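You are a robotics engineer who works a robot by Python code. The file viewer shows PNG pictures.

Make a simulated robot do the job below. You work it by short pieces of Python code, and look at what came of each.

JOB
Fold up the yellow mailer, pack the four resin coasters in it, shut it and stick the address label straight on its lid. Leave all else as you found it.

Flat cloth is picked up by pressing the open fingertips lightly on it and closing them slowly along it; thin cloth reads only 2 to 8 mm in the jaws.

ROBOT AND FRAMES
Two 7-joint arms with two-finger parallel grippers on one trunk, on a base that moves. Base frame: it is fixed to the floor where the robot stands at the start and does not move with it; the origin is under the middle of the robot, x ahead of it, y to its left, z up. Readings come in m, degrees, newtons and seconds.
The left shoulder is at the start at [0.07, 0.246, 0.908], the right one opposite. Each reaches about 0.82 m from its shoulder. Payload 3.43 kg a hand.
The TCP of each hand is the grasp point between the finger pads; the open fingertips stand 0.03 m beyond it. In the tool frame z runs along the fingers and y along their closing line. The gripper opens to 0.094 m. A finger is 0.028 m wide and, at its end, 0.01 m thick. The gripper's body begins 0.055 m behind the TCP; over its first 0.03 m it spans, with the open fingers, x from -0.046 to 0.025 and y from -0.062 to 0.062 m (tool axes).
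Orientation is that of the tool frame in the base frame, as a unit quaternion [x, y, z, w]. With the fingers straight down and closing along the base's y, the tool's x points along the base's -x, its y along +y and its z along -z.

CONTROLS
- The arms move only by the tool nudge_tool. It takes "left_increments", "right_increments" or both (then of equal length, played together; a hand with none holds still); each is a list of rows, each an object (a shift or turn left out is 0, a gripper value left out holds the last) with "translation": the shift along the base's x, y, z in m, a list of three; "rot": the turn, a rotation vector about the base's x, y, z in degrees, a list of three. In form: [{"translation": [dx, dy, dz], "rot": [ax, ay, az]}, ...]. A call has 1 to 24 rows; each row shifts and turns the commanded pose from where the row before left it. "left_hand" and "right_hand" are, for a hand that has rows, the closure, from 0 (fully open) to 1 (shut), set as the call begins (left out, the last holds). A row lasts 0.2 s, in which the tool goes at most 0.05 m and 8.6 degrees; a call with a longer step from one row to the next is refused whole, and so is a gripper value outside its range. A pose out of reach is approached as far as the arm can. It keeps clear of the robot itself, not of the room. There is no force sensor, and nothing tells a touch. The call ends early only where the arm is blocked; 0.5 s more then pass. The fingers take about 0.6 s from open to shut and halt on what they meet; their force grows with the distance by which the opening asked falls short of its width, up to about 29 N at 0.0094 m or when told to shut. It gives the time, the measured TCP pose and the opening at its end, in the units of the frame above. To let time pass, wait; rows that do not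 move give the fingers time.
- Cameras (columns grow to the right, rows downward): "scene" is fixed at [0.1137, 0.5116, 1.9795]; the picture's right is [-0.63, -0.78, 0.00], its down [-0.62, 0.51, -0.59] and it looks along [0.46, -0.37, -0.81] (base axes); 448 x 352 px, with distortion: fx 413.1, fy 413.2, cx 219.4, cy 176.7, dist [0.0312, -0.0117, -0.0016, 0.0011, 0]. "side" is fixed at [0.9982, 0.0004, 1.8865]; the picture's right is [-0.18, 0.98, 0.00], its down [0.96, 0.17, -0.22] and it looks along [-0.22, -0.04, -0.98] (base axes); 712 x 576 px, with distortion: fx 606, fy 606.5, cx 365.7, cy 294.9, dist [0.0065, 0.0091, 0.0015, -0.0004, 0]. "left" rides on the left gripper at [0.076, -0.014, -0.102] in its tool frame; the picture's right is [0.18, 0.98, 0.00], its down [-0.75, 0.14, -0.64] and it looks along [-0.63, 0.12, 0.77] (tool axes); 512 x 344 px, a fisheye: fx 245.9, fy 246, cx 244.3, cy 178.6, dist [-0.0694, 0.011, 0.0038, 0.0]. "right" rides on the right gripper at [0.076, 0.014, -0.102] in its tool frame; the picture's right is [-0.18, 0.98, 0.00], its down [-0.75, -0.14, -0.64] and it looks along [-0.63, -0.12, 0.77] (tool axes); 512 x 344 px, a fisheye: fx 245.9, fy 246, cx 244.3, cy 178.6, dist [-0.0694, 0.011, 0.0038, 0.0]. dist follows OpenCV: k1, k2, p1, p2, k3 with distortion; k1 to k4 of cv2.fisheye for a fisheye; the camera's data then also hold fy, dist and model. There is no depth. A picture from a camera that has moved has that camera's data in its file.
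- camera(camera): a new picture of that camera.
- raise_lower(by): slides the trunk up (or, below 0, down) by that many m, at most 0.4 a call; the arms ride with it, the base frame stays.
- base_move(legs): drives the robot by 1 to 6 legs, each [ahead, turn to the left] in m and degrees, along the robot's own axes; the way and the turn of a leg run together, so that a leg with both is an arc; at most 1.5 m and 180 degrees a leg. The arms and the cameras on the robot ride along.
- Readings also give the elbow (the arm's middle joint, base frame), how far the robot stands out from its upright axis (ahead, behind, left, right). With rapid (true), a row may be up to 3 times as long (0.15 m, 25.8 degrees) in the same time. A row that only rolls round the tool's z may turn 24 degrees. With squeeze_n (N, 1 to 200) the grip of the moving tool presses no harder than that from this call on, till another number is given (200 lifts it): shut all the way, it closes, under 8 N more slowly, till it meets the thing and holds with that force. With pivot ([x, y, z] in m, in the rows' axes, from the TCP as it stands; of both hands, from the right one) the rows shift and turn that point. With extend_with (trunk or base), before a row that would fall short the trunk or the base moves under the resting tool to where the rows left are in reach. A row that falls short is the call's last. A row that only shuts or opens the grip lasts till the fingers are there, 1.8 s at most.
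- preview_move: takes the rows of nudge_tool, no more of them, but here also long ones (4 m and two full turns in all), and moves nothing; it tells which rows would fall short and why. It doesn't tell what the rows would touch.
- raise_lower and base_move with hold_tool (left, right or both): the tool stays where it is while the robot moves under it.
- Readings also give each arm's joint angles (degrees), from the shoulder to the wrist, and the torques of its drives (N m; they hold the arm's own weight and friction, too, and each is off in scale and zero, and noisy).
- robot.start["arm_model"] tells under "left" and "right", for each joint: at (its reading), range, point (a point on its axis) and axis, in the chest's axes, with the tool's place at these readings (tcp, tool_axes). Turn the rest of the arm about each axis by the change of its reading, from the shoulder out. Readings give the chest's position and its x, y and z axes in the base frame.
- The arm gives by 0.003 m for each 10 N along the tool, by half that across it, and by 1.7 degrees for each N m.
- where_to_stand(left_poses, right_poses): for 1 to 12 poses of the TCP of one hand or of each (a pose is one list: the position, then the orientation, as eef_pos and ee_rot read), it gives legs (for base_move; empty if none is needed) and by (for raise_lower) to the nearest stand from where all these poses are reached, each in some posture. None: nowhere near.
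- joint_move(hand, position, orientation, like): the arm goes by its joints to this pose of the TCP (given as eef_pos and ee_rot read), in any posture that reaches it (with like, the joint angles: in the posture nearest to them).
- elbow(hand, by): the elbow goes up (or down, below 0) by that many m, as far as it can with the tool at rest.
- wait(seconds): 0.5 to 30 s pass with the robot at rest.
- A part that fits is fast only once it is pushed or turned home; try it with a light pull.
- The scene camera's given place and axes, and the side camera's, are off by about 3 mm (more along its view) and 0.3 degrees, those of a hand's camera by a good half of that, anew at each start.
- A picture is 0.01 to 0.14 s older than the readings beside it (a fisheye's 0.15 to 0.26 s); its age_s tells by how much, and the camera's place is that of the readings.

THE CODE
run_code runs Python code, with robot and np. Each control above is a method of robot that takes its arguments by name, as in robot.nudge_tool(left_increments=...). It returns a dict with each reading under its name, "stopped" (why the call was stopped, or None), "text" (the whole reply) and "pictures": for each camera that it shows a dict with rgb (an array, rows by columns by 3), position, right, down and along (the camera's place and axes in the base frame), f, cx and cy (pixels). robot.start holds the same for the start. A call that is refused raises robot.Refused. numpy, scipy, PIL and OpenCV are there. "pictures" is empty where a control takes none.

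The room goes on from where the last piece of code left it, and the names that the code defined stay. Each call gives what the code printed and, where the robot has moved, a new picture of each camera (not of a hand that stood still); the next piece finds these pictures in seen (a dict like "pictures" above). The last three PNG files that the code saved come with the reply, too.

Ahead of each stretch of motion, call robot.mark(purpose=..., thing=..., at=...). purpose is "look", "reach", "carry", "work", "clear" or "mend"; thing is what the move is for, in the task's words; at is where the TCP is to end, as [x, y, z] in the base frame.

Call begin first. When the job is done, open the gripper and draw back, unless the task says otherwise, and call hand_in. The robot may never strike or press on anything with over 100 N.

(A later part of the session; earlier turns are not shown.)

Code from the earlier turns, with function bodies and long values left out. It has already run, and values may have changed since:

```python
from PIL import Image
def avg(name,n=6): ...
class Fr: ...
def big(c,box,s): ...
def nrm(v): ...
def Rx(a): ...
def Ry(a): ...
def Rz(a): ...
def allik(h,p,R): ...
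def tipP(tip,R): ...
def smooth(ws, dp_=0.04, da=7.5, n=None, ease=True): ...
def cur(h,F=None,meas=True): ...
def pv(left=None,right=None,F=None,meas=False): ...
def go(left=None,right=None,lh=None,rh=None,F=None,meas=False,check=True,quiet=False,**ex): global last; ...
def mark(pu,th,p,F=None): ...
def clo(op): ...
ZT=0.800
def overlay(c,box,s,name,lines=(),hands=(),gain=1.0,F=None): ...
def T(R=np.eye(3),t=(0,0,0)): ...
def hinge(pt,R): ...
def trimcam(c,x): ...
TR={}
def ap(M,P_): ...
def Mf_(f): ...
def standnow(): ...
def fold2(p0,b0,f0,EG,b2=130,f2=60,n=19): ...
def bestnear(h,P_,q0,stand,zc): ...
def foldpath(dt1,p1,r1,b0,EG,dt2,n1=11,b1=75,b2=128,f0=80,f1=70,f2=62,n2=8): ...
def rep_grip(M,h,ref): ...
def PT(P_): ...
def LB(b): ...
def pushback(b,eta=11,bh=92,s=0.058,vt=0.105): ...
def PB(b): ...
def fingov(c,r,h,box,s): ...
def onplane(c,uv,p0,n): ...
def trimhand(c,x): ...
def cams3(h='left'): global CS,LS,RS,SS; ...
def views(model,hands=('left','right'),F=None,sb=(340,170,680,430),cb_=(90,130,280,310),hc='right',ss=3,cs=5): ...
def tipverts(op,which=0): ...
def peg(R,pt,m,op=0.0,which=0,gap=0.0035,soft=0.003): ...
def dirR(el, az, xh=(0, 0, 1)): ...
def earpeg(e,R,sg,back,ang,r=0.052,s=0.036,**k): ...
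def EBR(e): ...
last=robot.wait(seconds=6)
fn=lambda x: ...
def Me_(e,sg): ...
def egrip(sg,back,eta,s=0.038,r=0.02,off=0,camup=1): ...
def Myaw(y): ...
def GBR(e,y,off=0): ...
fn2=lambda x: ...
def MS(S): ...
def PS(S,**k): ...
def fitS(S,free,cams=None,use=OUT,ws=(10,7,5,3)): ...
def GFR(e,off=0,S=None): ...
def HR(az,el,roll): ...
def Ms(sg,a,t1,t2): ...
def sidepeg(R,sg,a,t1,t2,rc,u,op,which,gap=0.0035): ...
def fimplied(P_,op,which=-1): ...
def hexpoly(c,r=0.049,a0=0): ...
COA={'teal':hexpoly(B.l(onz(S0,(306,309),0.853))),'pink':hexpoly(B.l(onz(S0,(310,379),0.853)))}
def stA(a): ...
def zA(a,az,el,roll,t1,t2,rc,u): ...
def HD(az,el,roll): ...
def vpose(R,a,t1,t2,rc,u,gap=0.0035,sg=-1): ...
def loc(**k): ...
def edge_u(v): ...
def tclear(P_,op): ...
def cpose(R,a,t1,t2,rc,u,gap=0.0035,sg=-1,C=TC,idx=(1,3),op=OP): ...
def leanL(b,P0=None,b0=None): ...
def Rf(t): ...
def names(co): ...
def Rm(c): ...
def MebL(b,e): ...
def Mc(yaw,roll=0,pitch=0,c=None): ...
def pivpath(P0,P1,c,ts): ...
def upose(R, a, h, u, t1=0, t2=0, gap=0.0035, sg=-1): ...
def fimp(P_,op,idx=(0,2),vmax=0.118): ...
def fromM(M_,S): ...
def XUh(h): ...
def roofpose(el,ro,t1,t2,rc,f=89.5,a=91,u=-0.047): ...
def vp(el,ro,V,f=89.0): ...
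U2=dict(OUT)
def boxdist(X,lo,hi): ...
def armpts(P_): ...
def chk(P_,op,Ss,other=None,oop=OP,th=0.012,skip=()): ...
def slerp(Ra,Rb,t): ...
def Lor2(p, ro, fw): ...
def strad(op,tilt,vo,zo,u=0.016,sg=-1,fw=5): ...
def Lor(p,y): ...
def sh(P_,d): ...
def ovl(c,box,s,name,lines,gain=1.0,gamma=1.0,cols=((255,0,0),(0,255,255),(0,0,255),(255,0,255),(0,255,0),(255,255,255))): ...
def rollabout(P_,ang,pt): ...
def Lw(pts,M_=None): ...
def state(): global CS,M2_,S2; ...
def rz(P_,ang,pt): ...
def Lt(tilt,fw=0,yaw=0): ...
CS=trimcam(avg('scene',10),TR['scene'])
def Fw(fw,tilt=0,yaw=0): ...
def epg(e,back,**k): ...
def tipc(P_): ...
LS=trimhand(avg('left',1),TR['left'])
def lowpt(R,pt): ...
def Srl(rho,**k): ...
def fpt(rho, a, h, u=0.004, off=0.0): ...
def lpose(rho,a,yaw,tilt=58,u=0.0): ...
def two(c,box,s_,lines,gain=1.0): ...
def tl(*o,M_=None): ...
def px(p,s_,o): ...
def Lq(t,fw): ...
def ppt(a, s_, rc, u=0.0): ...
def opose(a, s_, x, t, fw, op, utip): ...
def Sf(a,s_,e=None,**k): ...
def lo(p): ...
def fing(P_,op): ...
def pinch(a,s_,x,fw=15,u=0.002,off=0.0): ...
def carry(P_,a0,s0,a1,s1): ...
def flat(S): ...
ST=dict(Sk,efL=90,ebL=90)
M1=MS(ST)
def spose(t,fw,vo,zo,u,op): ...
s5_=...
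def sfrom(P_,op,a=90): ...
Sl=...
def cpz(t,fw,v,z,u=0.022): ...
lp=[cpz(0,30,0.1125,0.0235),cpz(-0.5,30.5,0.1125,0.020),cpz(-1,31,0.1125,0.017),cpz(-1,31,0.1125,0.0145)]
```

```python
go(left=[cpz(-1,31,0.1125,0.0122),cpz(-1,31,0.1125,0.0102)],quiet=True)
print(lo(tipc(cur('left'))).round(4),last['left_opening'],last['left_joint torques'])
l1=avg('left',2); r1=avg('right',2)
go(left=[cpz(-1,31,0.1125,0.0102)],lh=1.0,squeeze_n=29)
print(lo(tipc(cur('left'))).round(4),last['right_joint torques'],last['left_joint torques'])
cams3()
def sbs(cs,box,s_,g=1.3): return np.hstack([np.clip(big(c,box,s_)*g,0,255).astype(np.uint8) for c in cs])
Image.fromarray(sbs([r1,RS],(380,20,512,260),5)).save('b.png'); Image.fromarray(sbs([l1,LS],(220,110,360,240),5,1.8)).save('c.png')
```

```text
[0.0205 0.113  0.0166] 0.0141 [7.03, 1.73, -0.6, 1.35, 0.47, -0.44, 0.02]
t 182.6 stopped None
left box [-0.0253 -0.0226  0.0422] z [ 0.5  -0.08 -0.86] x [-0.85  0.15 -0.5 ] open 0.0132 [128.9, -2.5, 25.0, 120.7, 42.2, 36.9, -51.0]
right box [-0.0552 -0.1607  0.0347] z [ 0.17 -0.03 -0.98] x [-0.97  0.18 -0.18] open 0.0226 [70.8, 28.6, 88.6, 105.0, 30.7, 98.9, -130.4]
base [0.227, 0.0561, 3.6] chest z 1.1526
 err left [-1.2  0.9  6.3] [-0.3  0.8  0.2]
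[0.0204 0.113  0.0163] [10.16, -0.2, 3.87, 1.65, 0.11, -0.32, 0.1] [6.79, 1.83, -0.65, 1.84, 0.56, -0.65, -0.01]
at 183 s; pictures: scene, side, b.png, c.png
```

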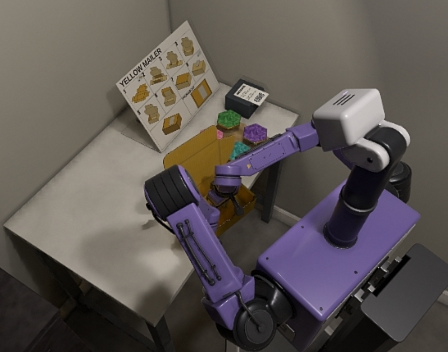

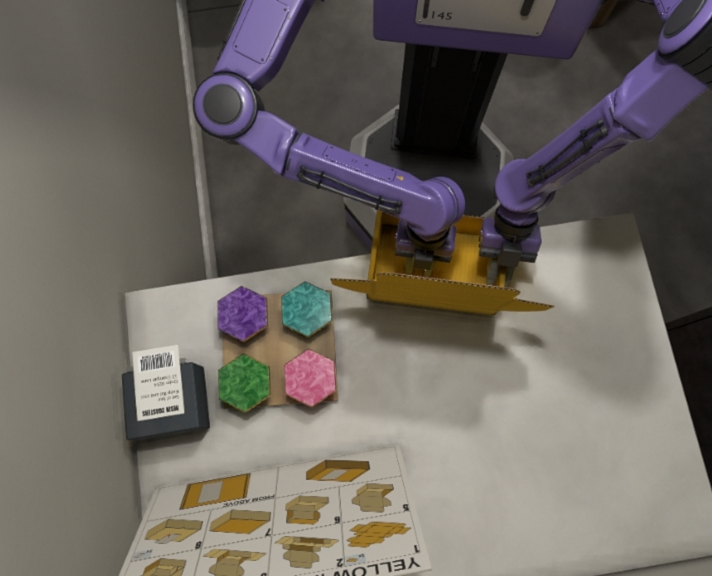

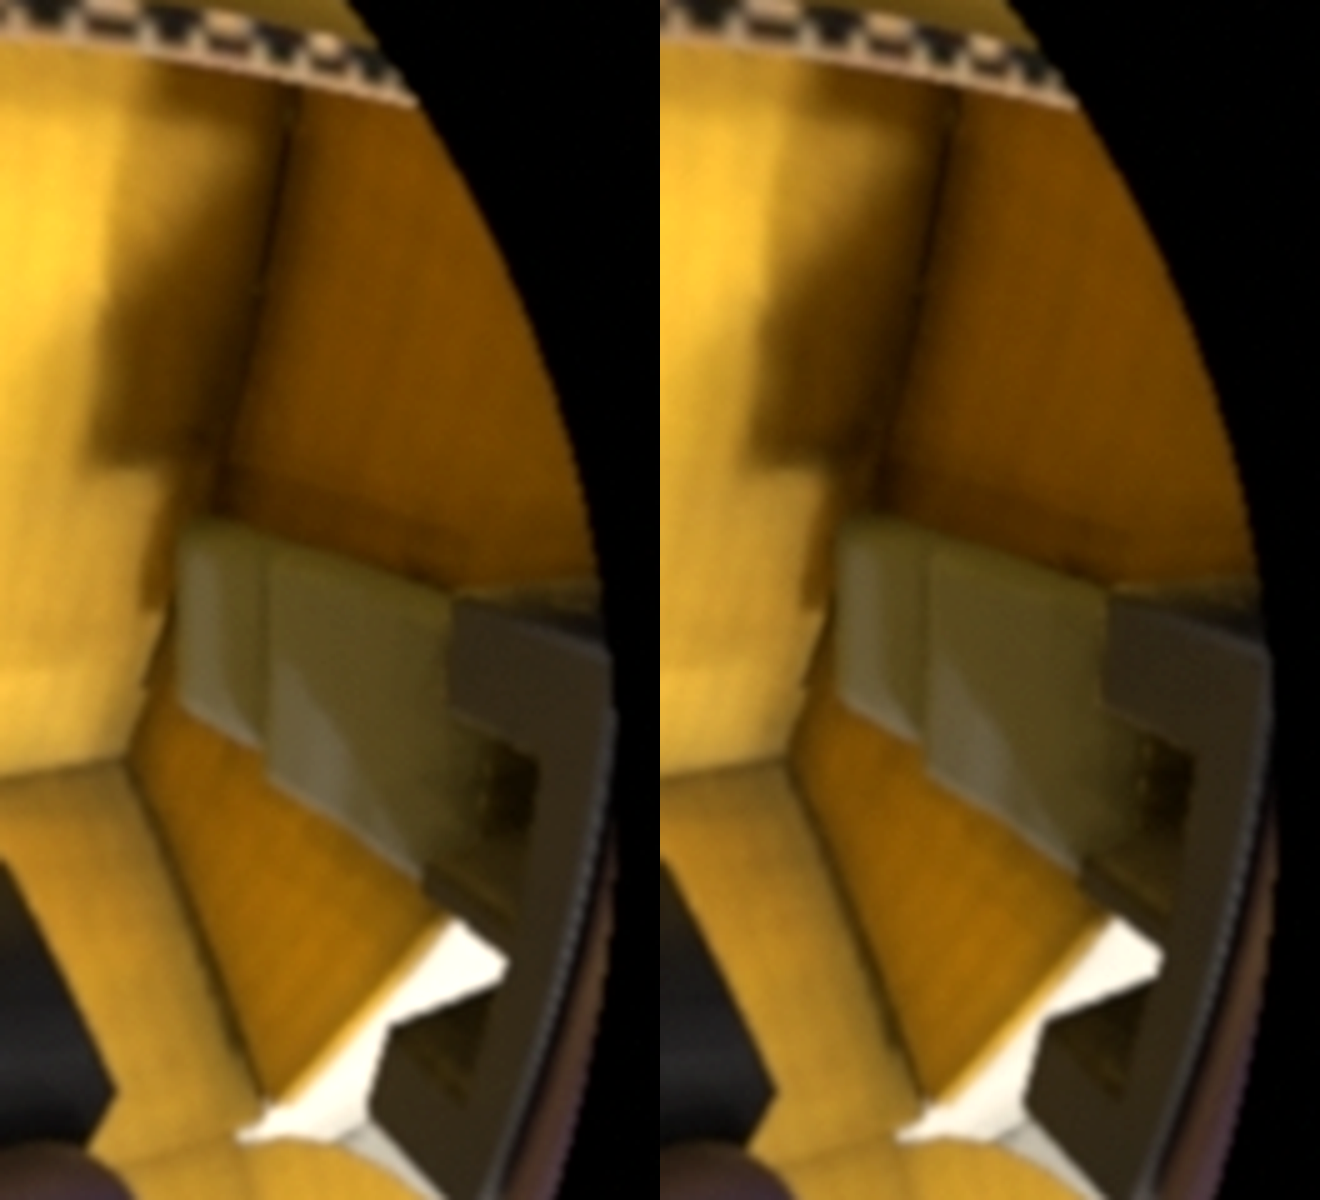

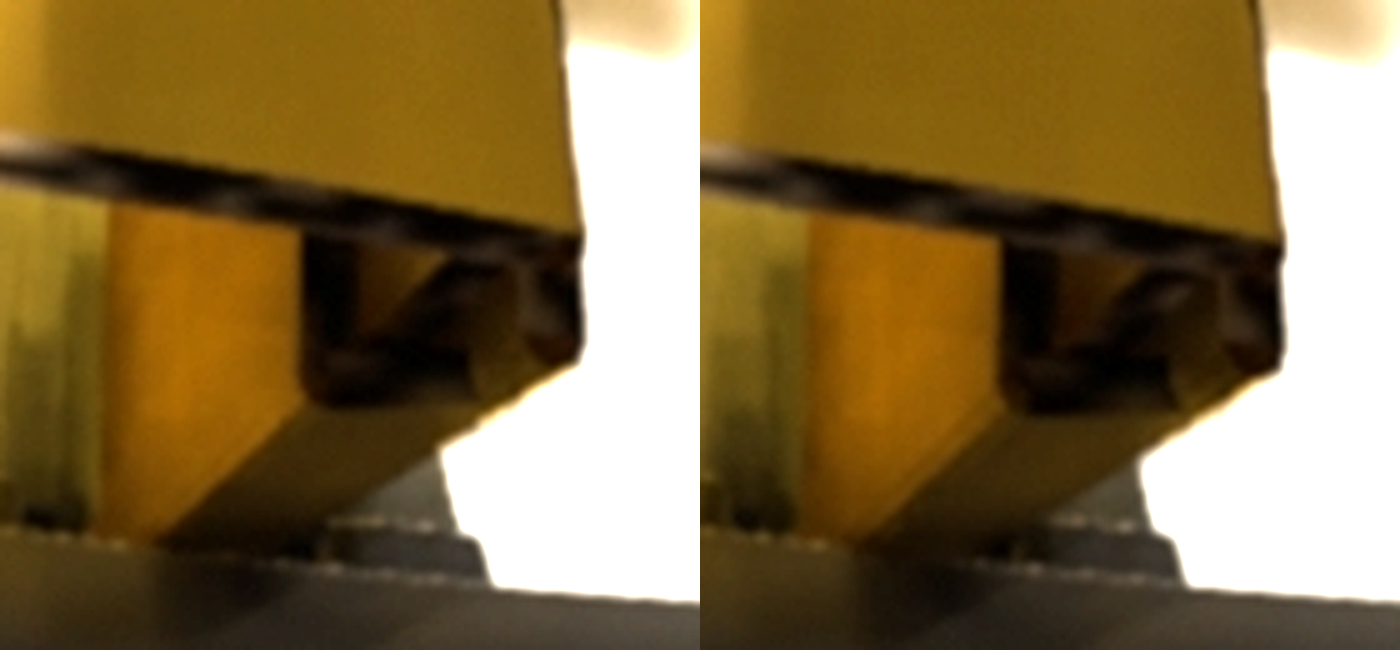

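```python
r0=RS
lp=[cpz(-1,31,0.1125,0.0102),cpz(-0.5,31,0.1125,0.0135),cpz(0,30.5,0.1125,0.019),cpz(0,30,0.1125,0.0235)]
mark('clear','left wall of the mailer',lp[-1][0])
go(left=lp,lh=clo(0.026),squeeze_n=200)
print(lo(tipc(cur('left'))).round(4),last['right_joint torques'],last['left_joint torques'])
cams3()
Image.fromarray(sbs([r0,RS],(380,20,512,260),5)).save('b.png'); Image.fromarray(np.clip(big(LS,(100,0,400,260),4)*1.5,0,255).astype(np.uint8)).save('c.png')
```

```text
t 184.7 stopped None
left box [-0.0219 -0.0244  0.0487] z [ 0.49 -0.08 -0.87] x [-0.85  0.15 -0.5 ] open 0.0263 [130.3, -2.2, 25.0, 120.9, 44.2, 35.4, -51.9]
right box [-0.055  -0.1607  0.0346] z [ 0.17 -0.03 -0.99] x [-0.97  0.18 -0.17] open 0.0226 [70.9, 28.6, 88.6, 105.1, 30.9, 99.1, -130.5]
base [0.2269, 0.0561, 3.6] chest z 1.1524
 err left [ 1.7 -1.3 -0.8] [0.3 0.  0.2]
[0.0239 0.1117 0.0227] [10.42, -0.91, 4.02, 0.33, -0.36, -0.6, 0.16] [14.55, 2.85, 0.28, -0.82, 0.24, 0.06, 0.11]
at 185 s; pictures: scene, left, side, b.png, c.png
```

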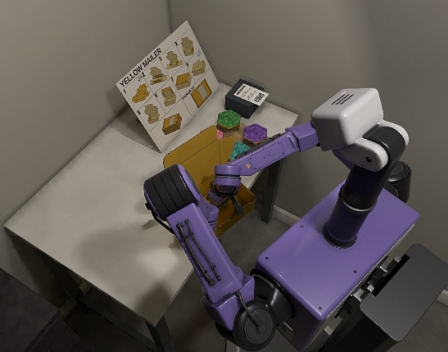

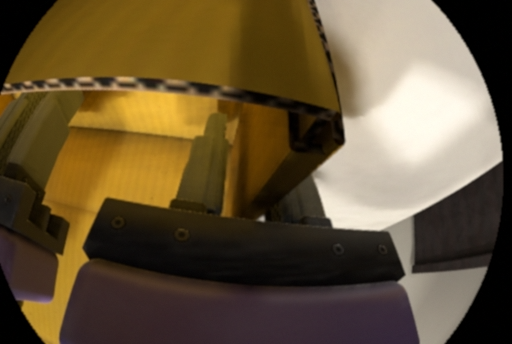

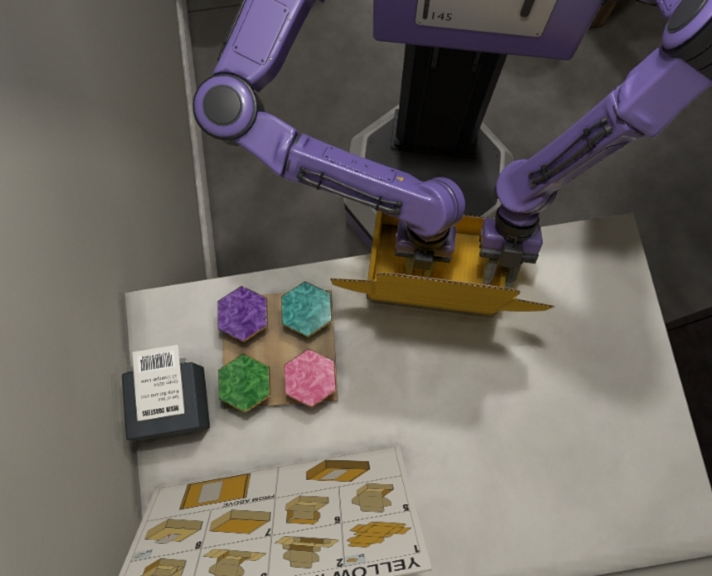

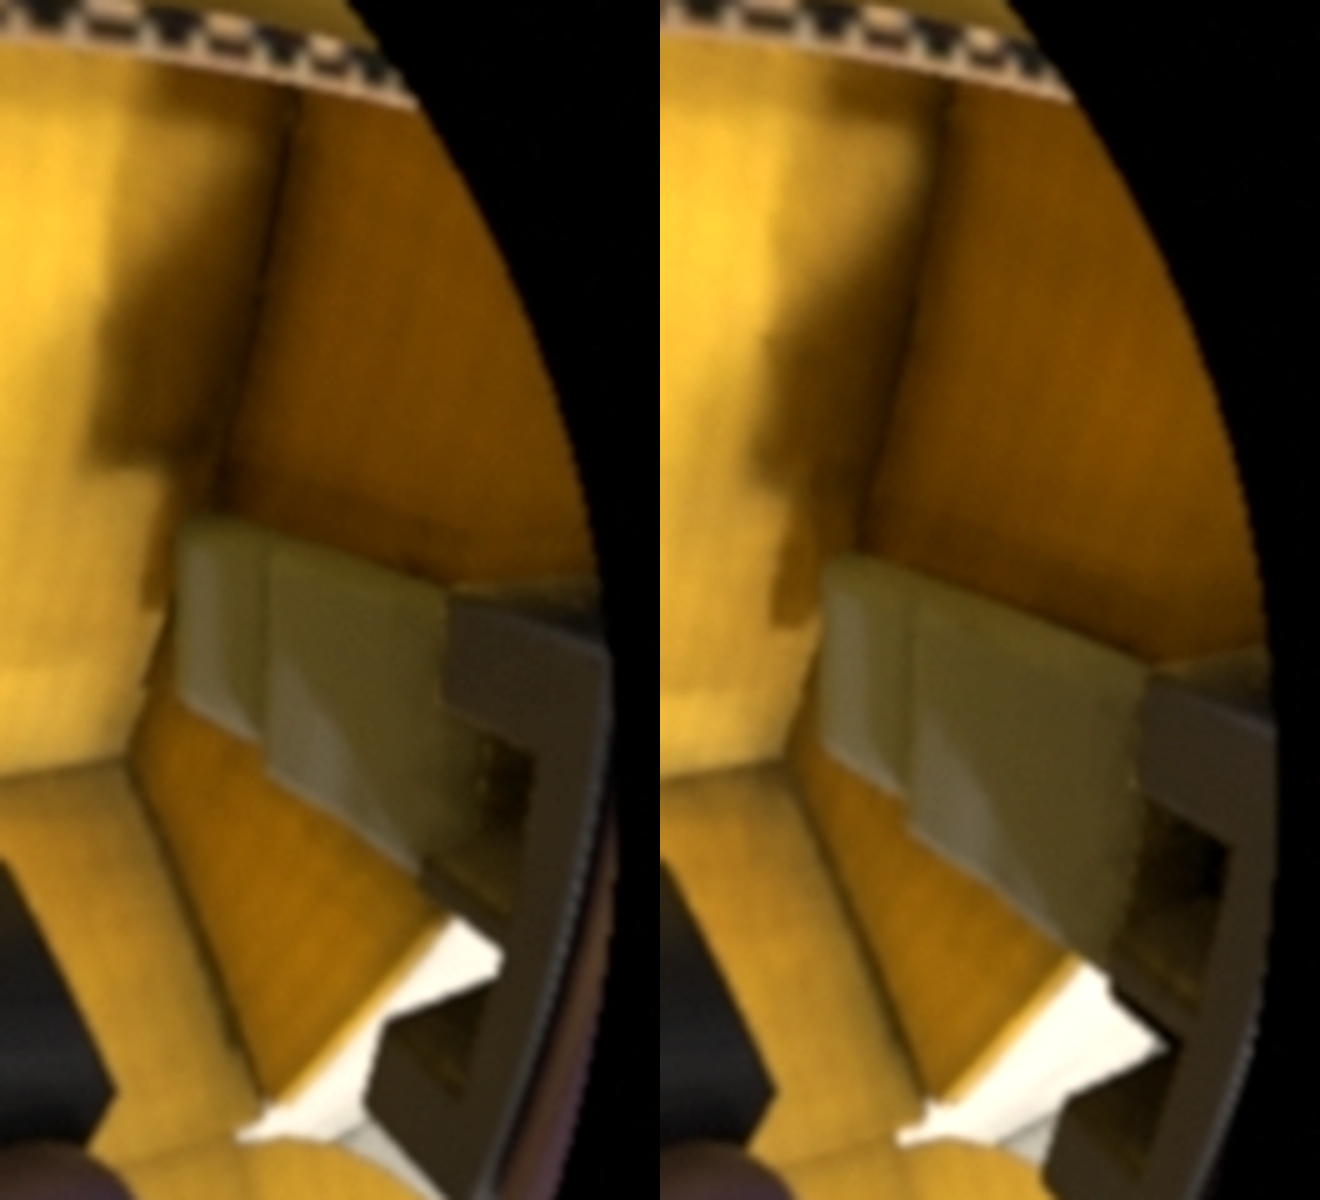

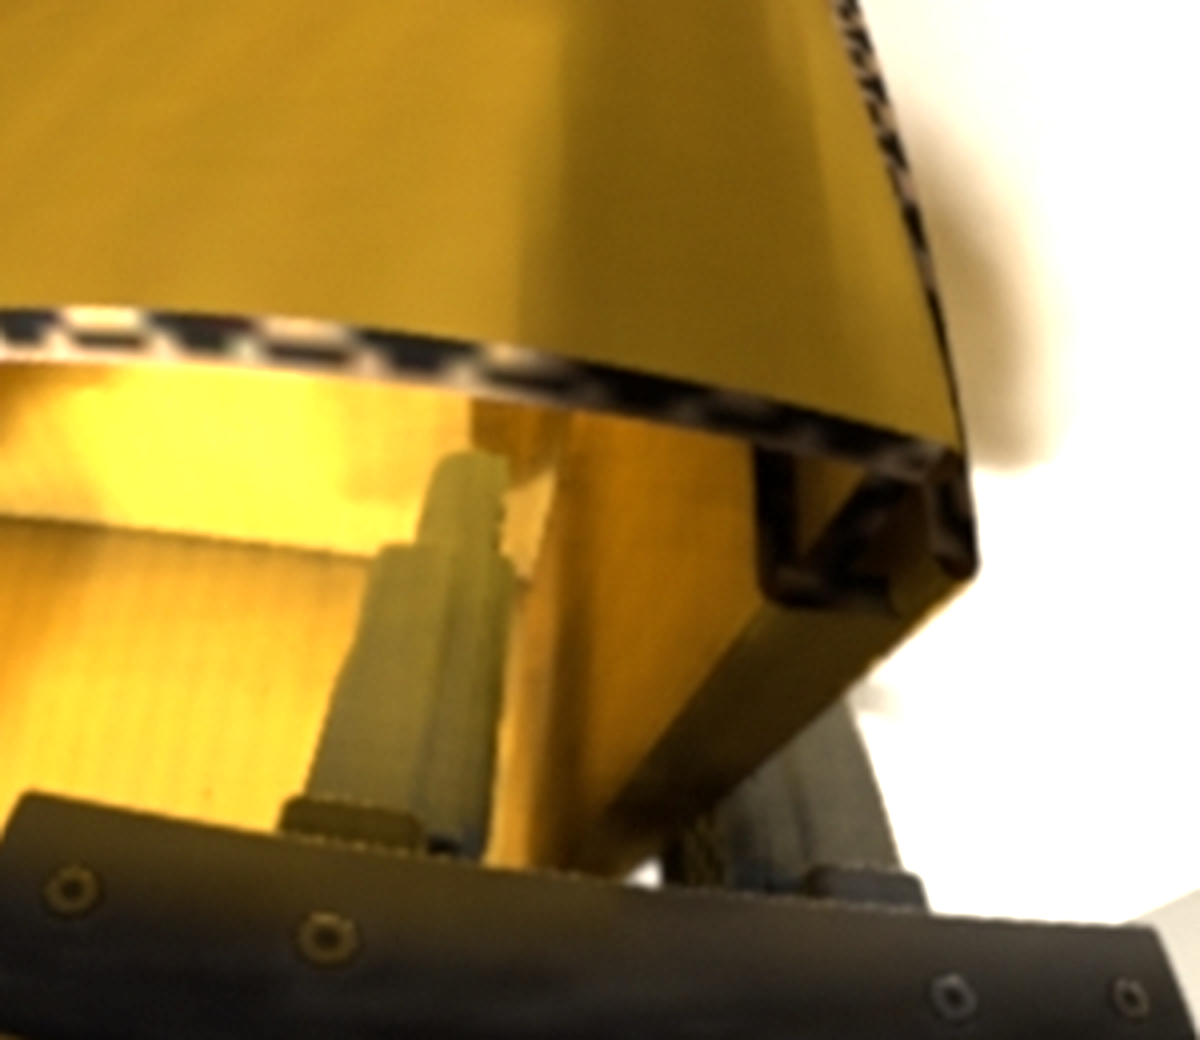

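```python
ST=dict(ST,aL=90,s1L=90,s2L=90,efL=90,ebL=90); M1=MS(ST); iM1=np.linalg.inv(M1); RB=M1[:3,:3]
print('centre',M1[:3,3].round(4),standnow())
def place(c,yaw,S=None): return fromM(T(Rz(yaw),[c[0],c[1],0]),S or ST)
def Mlid(S): z=.0015; return MS(S)@hinge([.0745,0,z],Ry(-S['b']))@hinge([.150,0,z],Ry(-S['l']))
def axes(zt,xt): zt=nrm(np.array(zt,float)); xt=np.array(xt,float); xt=nrm(xt-zt*(xt@zt)); return np.c_[xt,np.cross(zt,xt),zt]
def dustP(S,sg,beta=20,r=0.088,dd=0.036,back=0.0,cam=1):
    Mx=Mlid(S)@hinge([0,sg*.106,.0015],Rx(sg*S['dL' if sg>0 else 'dR'])); b_=np.radians(beta)
    R_=axes([-np.cos(b_),-sg*np.sin(b_),0],[-cam*np.sin(b_),cam*sg*np.cos(b_),0])
    return ap(Mx,tipP(np.array([.150+r,sg*(.106+dd),.0015])-back*R_[:,2],R_))
def tuckP(S,sg,q=0.024,vv=0.076,back=0.0,gam=0):
    Mx=Mlid(S)@hinge([.295,0,.0015],Ry(-S['t'])); g=np.radians(gam)
    R_=axes([np.sin(g),-sg*np.cos(g),0],[-1,0,0]); return ap(Mx,tipP(np.array([.295+q,sg*vv,.0015])-back*R_[:,2],R_))
def lam(S,lm,b=None,**k):
    b=S['b'] if b is None else b; return dict(S,b=b,l=180-b-lm,**k)
SG=place((0.03,-0.08),-9)
stand,zc=standnow(); Cf=Fr([stand[0],stand[1],zc-ZT],stand[2])
def best(h,P_,n=3):
    o=allik(h,Cf.l(P_[0]),Cf.R.T@P_[1])
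    if o is None: return 'far'
    o=o[o[:,9]*(1 if h=='left' else -1)>0.2]; out=[]
    for s2 in(1,-1):
        q=o[o[:,5]*s2>0]
        if len(q): q=q[q[:,7].argmax()]; out.append((q[:8].round(0).astype(int).tolist(),Cf.w(q[8:]).round(2).tolist()))
    return out
for h,sg in(('left',1),('right',-1)):
    print(h)
    for lm,d in((95,0),(95,50),(92,98),(65,98),(42,95)):
        print(' dust',lm,d,best(h,dustP(lam(SG,lm,dL=d,dR=d),sg)))
    for lm,t in((42,0),(42,55),(35,112),(18,100)):
        print(' tuck',lm,t,best(h,tuckP(lam(SG,lm,b=90,t=t),sg)))
print(COA)
for k,c in (COA.items() if isinstance(COA,dict) else enumerate(COA)):
    for fw in(0,12,20): print(k,fw,best('right',tipP([c[0],c[1],0.05],Fw(fw))))
```

```text
centre [-0.0501 -0.1326  0.    ] ((np.float64(-0.49805521597101027), np.float64(-0.04778851163271658), -9.05), 1.1524)
left
 dust 95 0 [([93, 36, 87, 62, 80, 104, 84, 59], [-0.12, 0.29, 0.37]), ([93, 36, 87, 62, -35, -104, -31, 59], [-0.12, 0.29, 0.37])]
 dust 95 50 [([70, 43, 121, 91, 42, 110, 148, 24], [-0.14, 0.33, 0.29]), ([91, 47, 93, 91, -60, -92, 32, 53], [-0.14, 0.34, 0.36])]
 dust 92 98 [([127, 29, 48, 99, 84, 69, -131, 41], [-0.15, 0.27, 0.49]), ([86, 40, 99, 99, -74, -108, 100, 45], [-0.13, 0.31, 0.34])]
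 dust 65 98 [([44, 44, 126, 126, -14, 111, -147, 18], [-0.19, 0.34, 0.2]), ([44, 44, 126, 126, -122, -111, 105, 18], [-0.19, 0.34, 0.2])]
 dust 42 95 [([14, 44, 132, 132, -46, 85, -133, 12], [-0.29, 0.36, 0.14]), ([94, 47, 53, 132, -152, -98, 149, 12], [-0.15, 0.34, 0.35])]
 tuck 42 0 [([123, 5, -12, 100, -142, 126, -71, 22], [-0.13, 0.18, 0.48]), ([53, 66, 108, 100, 10, -68, -135, 37], [-0.23, 0.42, 0.28])]
 tuck 42 55 [([120, 6, -12, 99, -142, 125, -128, 22], [-0.12, 0.18, 0.47]), ([121, 32, 7, 99, 88, -95, 132, 40], [-0.14, 0.3, 0.45])]
 tuck 35 112 [([36, 59, 123, 94, 142, 72, -112, 22], [-0.24, 0.4, 0.23]), ([61, 63, 91, 94, 19, -70, 95, 50], [-0.22, 0.4, 0.28])]
 tuck 18 100 [([30, 58, 125, 92, 140, 73, -122, 22], [-0.25, 0.4, 0.21]), ([54, 62, 94, 92, 17, -71, 86, 52], [-0.22, 0.4, 0.26])]
right
 dust 95 0 [([93, 24, 88, 60, 81, 100, 95, 47], [-0.21, -0.44, 0.37]), ([93, 24, 88, 60, -38, -100, -24, 47], [-0.21, -0.44, 0.37])]
 dust 95 50 [([68, 26, 124, 87, 29, 116, 152, 20], [-0.23, -0.45, 0.27]), ([94, 33, 89, 87, -61, -89, 40, 56], [-0.23, -0.47, 0.37])]
 dust 92 98 [([109, 21, 70, 89, 65, 87, -129, 43], [-0.21, -0.42, 0.44]), ([94, 23, 89, 89, -72, -104, 107, 46], [-0.21, -0.43, 0.37])]
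 dust 65 98 [([134, 6, 41, 116, 48, 59, -67, 28], [-0.25, -0.35, 0.54]), ([134, 6, 41, 116, -101, -59, 144, 28], [-0.25, -0.35, 0.54])]
 dust 42 95 [([119, -1, 37, 122, 2, 95, -56, 22], [-0.2, -0.32, 0.47]), ([80, 29, 69, 122, -141, -113, 150, 22], [-0.23, -0.46, 0.3])]
 tuck 42 0 [([123, 13, 9, 103, -129, 94, -54, 35], [-0.23, -0.4, 0.48]), ([54, 55, 107, 103, -1, -51, -136, 36], [-0.34, -0.54, 0.25])]
 tuck 42 55 [([120, 13, 9, 102, -129, 94, -111, 35], [-0.22, -0.4, 0.47]), ([118, 19, 14, 102, 98, -87, 124, 42], [-0.23, -0.43, 0.46])]
 tuck 35 112 [([36, 47, 123, 97, 135, 58, -100, 24], [-0.36, -0.52, 0.19]), ([110, 25, 21, 97, 89, -81, 59, 47], [-0.23, -0.45, 0.42])]
 tuck 18 100 [([32, 47, 123, 95, 135, 59, -111, 24], [-0.37, -0.51, 0.18]), ([103, 27, 24, 95, 84, -78, 49, 49], [-0.23, -0.46, 0.38])]
{'teal': array([[ 0.07943625, -0.36670653,  0.053     ],
       [ 0.05493625, -0.32427129,  0.053     ],
       [ 0.00593625, -0.32427129,  0.053     ],
       [-0.01856375, -0.36670653,  0.053     ],
       [ 0.00593625, -0.40914178,  0.053     ],
       [ 0.05493625, -0.40914178,  0.053     ],
       [ 0.07943625, -0.36670653,  0.053     ]]), 'pink': array([[ 0.20058148, -0.36261235,  0.053     ],
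       [ 0.17608148, -0.3201771 ,  0.053     ],
       [ 0.12708148, -0.3201771 ,  0.053     ],
       [ 0.10258148, -0.36261235,  0.053     ],
       [ 0.12708148, -0.40504759,  0.053     ],
       [ 0.17608148, -0.40504759,  0.053     ],
       [ 0.20058148, -0.36261235,  0.053     ]])}
Traceback (most recent call last):
  File "code156", line 33, in <module>
    for fw in(0,12,20): print(k,fw,best('right',tipP([c[0],c[1],0.05],Fw(fw))))
                                                ~~~~^^^^^^^^^^^^^^^^^^^^^^^^^
  File "code12", line 8, in tipP
    def tipP(tip,R): return np.array(tip,float)-0.03*R[:,2],R
                            ~~~~~~~~^^^^^^^^^^^
ValueError: setting an array element with a sequence. The requested array has an inhomogeneous shape after 1 dimensions. The detected shape was (3,) + inhomogeneous part.
at 185 s; pictures: none, as the robot has not moved
```

```python
def dustchain(S,sg,cam,beta,r=0.095):
    return [dustP(lam(S,lm,dL=d,dR=d),sg,beta,r,cam=cam) for lm,d in((95,0),(95,33),(94,66),(92,98),(68,98),(42,95))]
def tuckP(S,sg,q=0.024,vv=0.076,back=0.0,gam=0,cam=1):
    Mx=Mlid(S)@hinge([.295,0,.0015],Ry(-S['t'])); g=np.radians(gam)
    R_=axes([np.sin(g),-sg*np.cos(g),0],[-cam,0,0]); return ap(Mx,tipP(np.array([.295+q,sg*vv,.0015])-back*R_[:,2],R_))
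def tuckchain(S,sg,cam,gam,q):
    return [tuckP(lam(S,42,b=90,t=0),sg,q,back=0.045,gam=gam,cam=cam)]+[tuckP(lam(S,lm,b=90,t=t),sg,q,gam=gam,cam=cam) for lm,t in((42,0),(42,38),(40,76),(34,112),(18,100))]
def pvs(h,ps):
    t=pv(**{h:ps}); i=t.find('row'); return t[max(0,i-20):][:420].replace('\n',' ')
Rup_=ap(MS(SG),tipP([0,-0.03,0.12],Fw(12))); Lup_=ap(M1,tipP([-0.02,0.1125,0.11],Lq(0,30)))
for h,sg,st in(('right',-1,[Rup_]),('left',1,[Lup_])):
    for cam,beta in((1,20),(-1,10)):
        ch=st+[dustP(lam(SG,95,dL=0,dR=0),sg,beta,0.095,back=0.05,cam=cam)]+dustchain(SG,sg,cam,beta)
        print(h,'dust cam',cam,pvs(h,ch))
        ch+=[dustP(lam(SG,42,dL=90,dR=90),sg,beta,0.095,back=0.06,cam=cam)]
        for c2,gam,q in((1,0,0.024),(-1,20,0.032)):
            print('    + tuck cam',c2,pvs(h,ch+tuckchain(SG,sg,c2,gam,q)))
```

```text
right dust cam 1 d would fall short: row 2, 3, 4, 5 (row 2: joint 7 at its end (1 is at the shoulder); short by 0.126 m and 57.0 degrees; another posture of the arm reaches the last pose; with extend_with the robot looks for a place from which the rows are in reach)
    + tuck cam 1 d would fall short: row 2, 3, 4, 5 (row 2: joint 7 at its end (1 is at the shoulder); short by 0.126 m and 57.0 degrees; another posture of the arm reaches the last pose; with extend_with the robot looks for a place from which the rows are in reach)
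    + tuck cam -1 d would fall short: row 2, 3, 4, 5 (row 2: joint 7 at its end (1 is at the shoulder); short by 0.126 m and 57.0 degrees; another posture of the arm reaches the last pose; with extend_with the robot looks for a place from which the rows are in reach)
right dust cam -1 every row is in reach
    + tuck cam 1 every row is in reach
    + tuck cam -1 every row is in reach
left dust cam 1 d would fall short: row 6 (row 6: the arm would meet the robot's body; short by 0.016 m and 20.0 degrees; another posture of the arm reaches the last pose; with extend_with the robot looks for a place from which the rows are in reach)
    + tuck cam 1 d would fall short: row 6, 9, 10, 11, 12, 13, 14, 15 (row 6: the arm would meet the robot's body; short by 0.016 m and 20.0 degrees; another posture of the arm reaches the last pose; with extend_with the robot looks for a place from which the rows are in reach)
    + tuck cam -1 d would fall short: row 6, 9, 10 (row 6: the arm would meet the robot's body; short by 0.016 m and 20.0 degrees; another posture of the arm reaches the last pose; with extend_with the robot looks for a place from which the rows are in reach)
left dust cam -1 every row is in reach
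    + tuck cam 1 d would fall short: row 9, 10, 11, 12 (row 9: joint 4 at its end (1 is at the shoulder); short by 0.015 m and 1.0 degrees; another posture of the arm reaches the last pose; with extend_with the robot looks for a place from which the rows are in reach)
    + tuck cam -1 d would fall short: row 9, 10, 11, 12, 13 (row 9: joint 4 at its end (1 is at the shoulder); short by 0.015 m and 1.0 degrees; another posture of the arm reaches the last pose; with extend_with the robot looks for a place from which the rows are in reach)
at 185 s; pictures: scene, side
```

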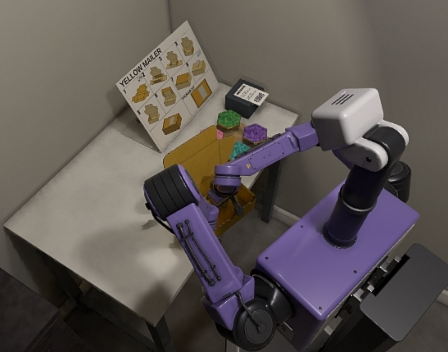

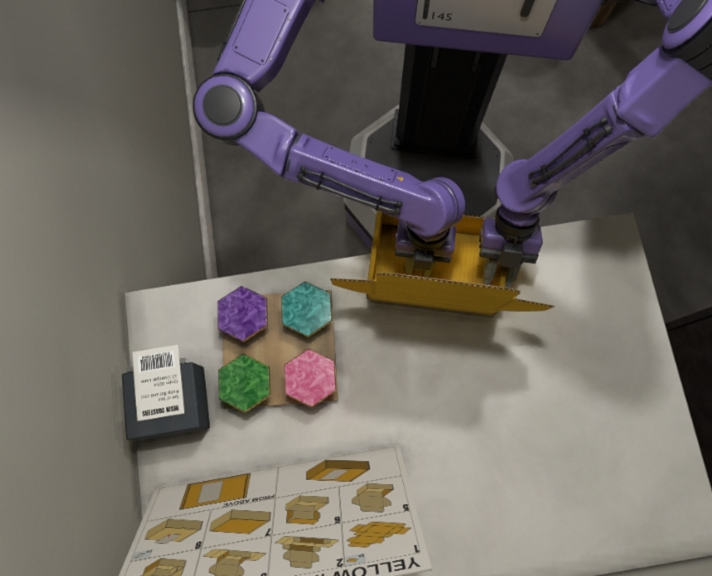

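```python
SG=place((0.05,-0.085),-9)
Lc=cur('left',meas=False); Rc=cur('right',meas=False)
la=ap(M1,tipP([-0.003,0.1125,0.072],Lq(0,29))); lb=ap(M1,tipP([-0.012,0.120,0.112],Lq(4,26))); lc=tipP([0.0,0.17,0.19],Rz(10)@Lq(14,15))
lp=smooth([Lc,la,lb,lc],dp_=0.035,n=9)
Rg=ap(T(t=[0,0,0.001])@MS(SG)@iM1,Rc)
rp=[Rc]*3+[(Rc[0]+np.array([0,0,0.001]),Rc[1])]+smooth([(Rc[0]+np.array([0,0,0.001]),Rc[1]),Rg],dp_=0.019)
for i,Q_ in enumerate(rp):
    P_=lp[min(i,len(lp)-1)]; S_=fromM(T(t=[0,0,0])@T(Q_[1]@Rc[1].T,Q_[0]-Q_[1]@Rc[1].T@Rc[0])@M1,ST)
    print(i,tipc(P_).round(3),chk(P_,0.026,[S_],other=Q_,oop=0.022,th=0.02 if i>2 else 0.003))
print(pv(left=lp,right=rp))
```

```text
0 [-0.023 -0.025  0.046] []
1 [-0.036 -0.02   0.081] []
2 [-0.041 -0.01   0.116] []
3 [-0.04   0.015  0.144] []
4 [-0.035  0.046  0.164] []
5 [-0.028  0.08   0.178] []
6 [-0.018  0.116  0.186] []
7 [-0.006  0.152  0.19 ] []
8 [0.   0.17 0.19] []
9 [0.   0.17 0.19] []
10 [0.   0.17 0.19] []
every row is in reach
at 185 s; pictures: scene, side
```

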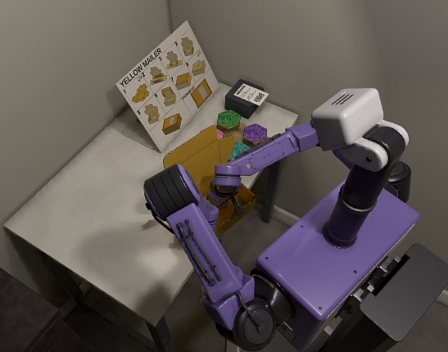

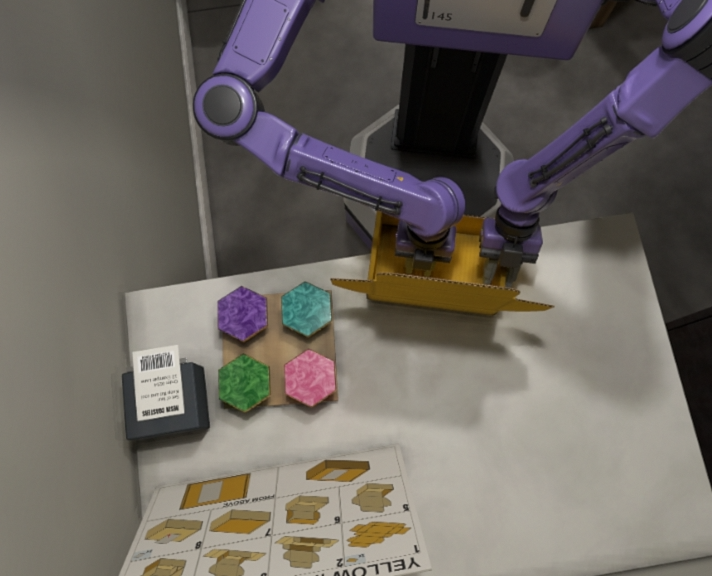

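```python
mark('carry','folded mailer, fully onto the table',Rg[0])
go(left=lp,right=rp)
print(last['right_joint torques'])
cams3()
U3={k:v for k,v in U2.items() if k not in('siL','efL','ebL','efR','ebR')}; U3['soL']=[0,1,2]; U3['soR']=[0,1,2]
Sn=fitS(SG,{'du':8,'dv':8,'yaw':4,'f':3,'b':3,'l':5},use=U3,ws=(14,10,7,5,3),cams=[SS,CS,LS])
views(PS(Sn).values(),sb=(340,200,700,430),hc='right')
```

```text
t 187.7 stopped None
left box [-0.0086  0.1777  0.2172] z [ 0.29 -0.19 -0.94] x [-0.94 -0.23 -0.25] open 0.0263 [169.7, 71.9, 12.4, 128.3, 78.4, 71.8, -136.4]
right box [ 0.0461 -0.1139  0.0353] z [ 0.17 -0.02 -0.99] x [-0.97  0.16 -0.17] open 0.0226 [72.5, 9.7, 91.3, 73.7, 36.4, 95.2, -142.7]
base [0.2269, 0.0562, 3.6] chest z 1.1542
 err left [ 0.3  2.1 -0.9] [ 0.   0.1 -0.2]
 err right [ 1.4 -0.5  4.1] [0.2 0.3 0.4]
[14.09, -1.38, 4.84, 1.15, -0.43, -0.94, 0.12]
{'du': 32.2, 'dv': -83.9, 'yaw': -11.3, 'f': 85.3, 'b': 86.4, 'l': -1.6} [75, 94, 36] 0.47
at 188 s; pictures: scene, right, left, side, a.png, b.png, c.png
```

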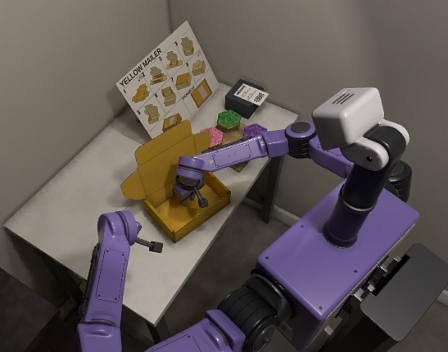

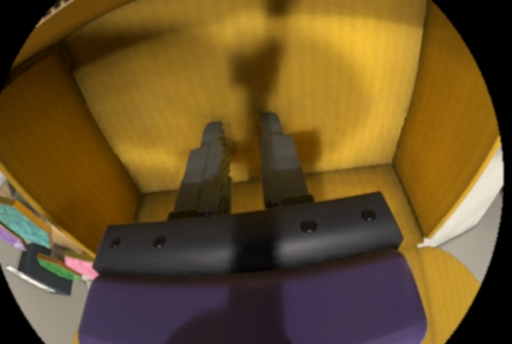

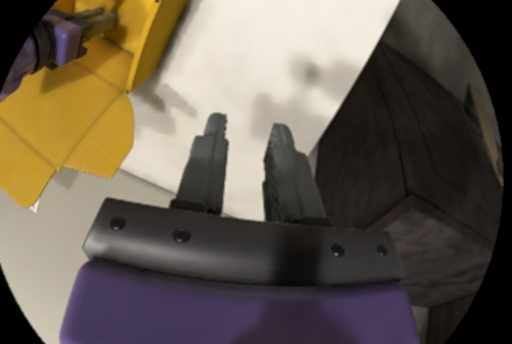

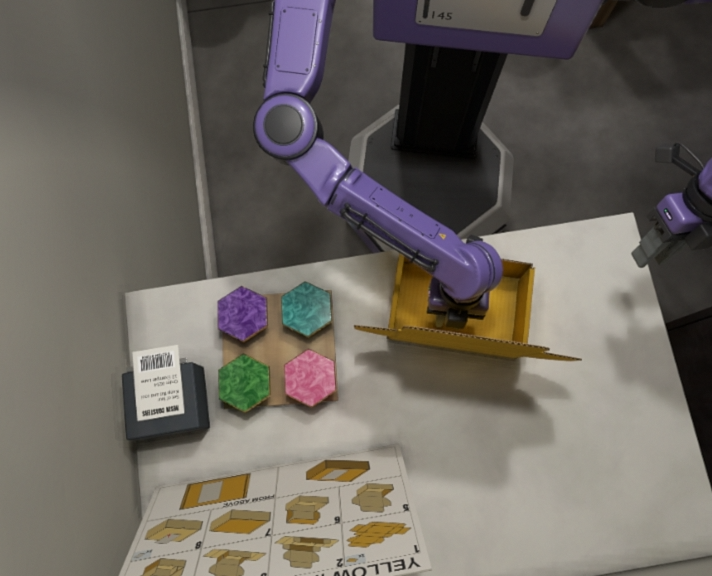

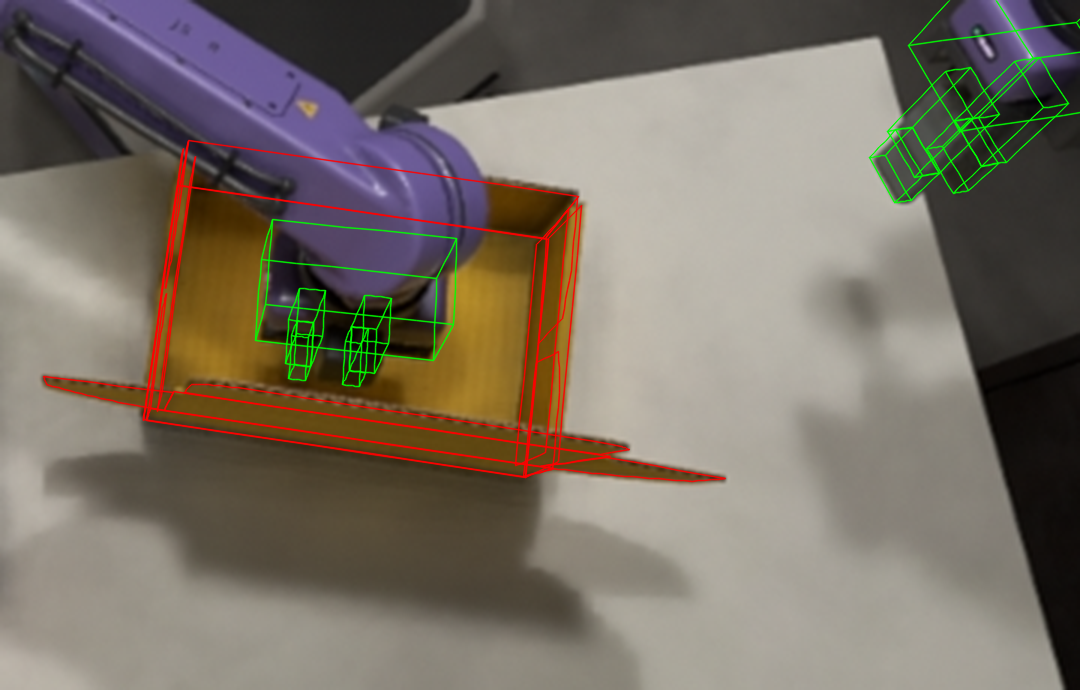

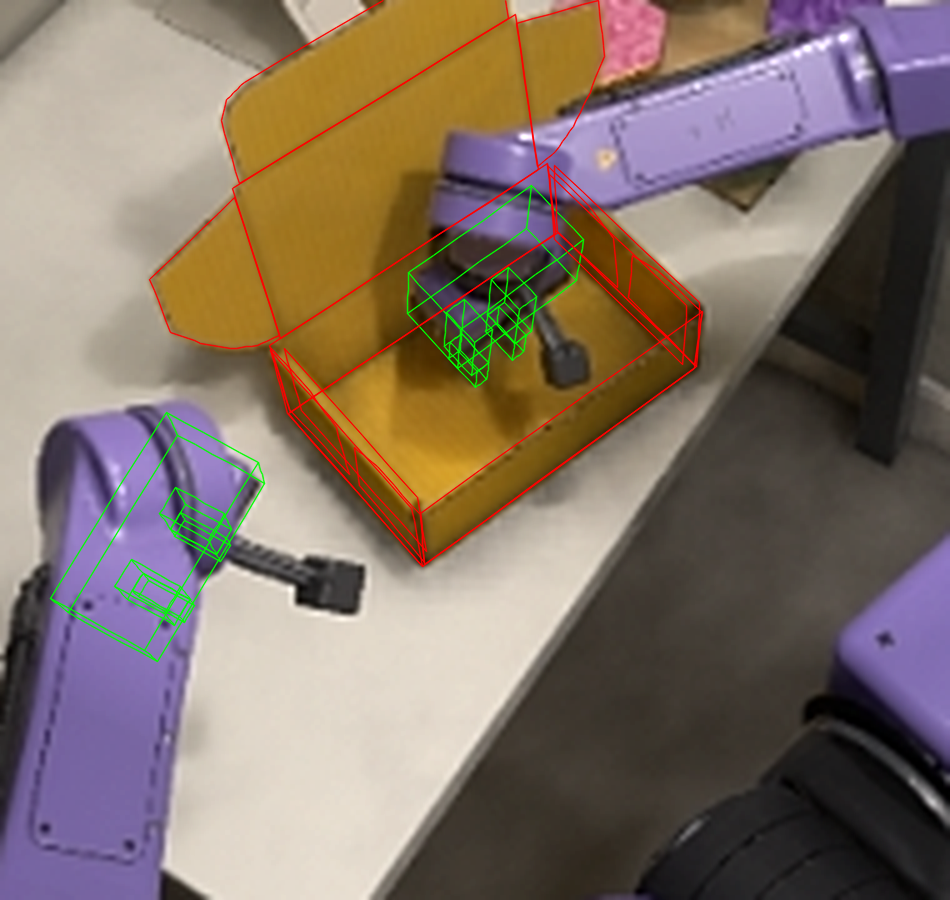

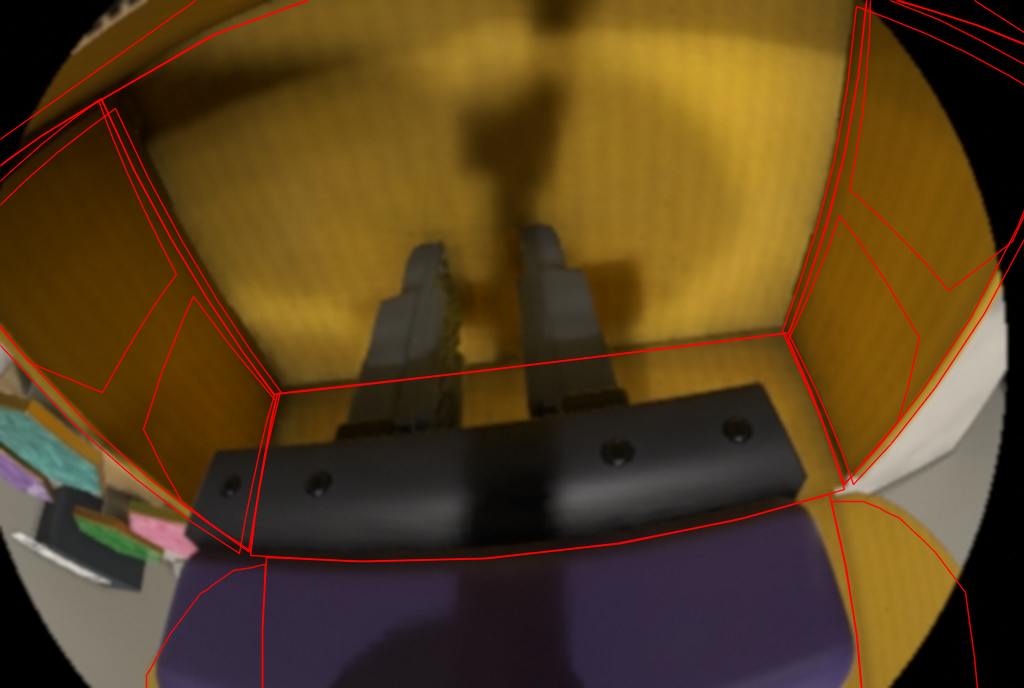

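```python
ST=Sn; M1=MS(ST); iM1=np.linalg.inv(M1); RB=M1[:3,:3]; print(M1[:3,3].round(4))
SS=trimcam(avg('side',8),TR['side']); CS=trimcam(avg('scene',8),TR['scene'])
ovl(SS,(205,270,350,420),5,'a.png',list(COA.values()))
ovl(CS,(190,100,285,175),8,'b.png',list(COA.values()))
ovl(RS,(0,170,130,320),5,'c.png',list(COA.values()))
print(TR)
```

```text
[ 0.0307 -0.0985  0.    ]
{'side': array([ 0.0839602 , -0.70470234,  5.8324272 , -0.0418256 ,  0.01091644, -0.1566994 ]), 'scene': array([-3.71822436,  0.19930721,  2.37023796, -0.07788677, -0.06147005, -0.03593176]), 'left': array([-1.21764423, -2.3806958 ,  5.10632065, -0.46386775,  0.00101809,  0.06595803]), 'right': array([0., 0., 0., 0., 0., 0.])}
at 188 s; pictures: a.png, b.png, c.png
```

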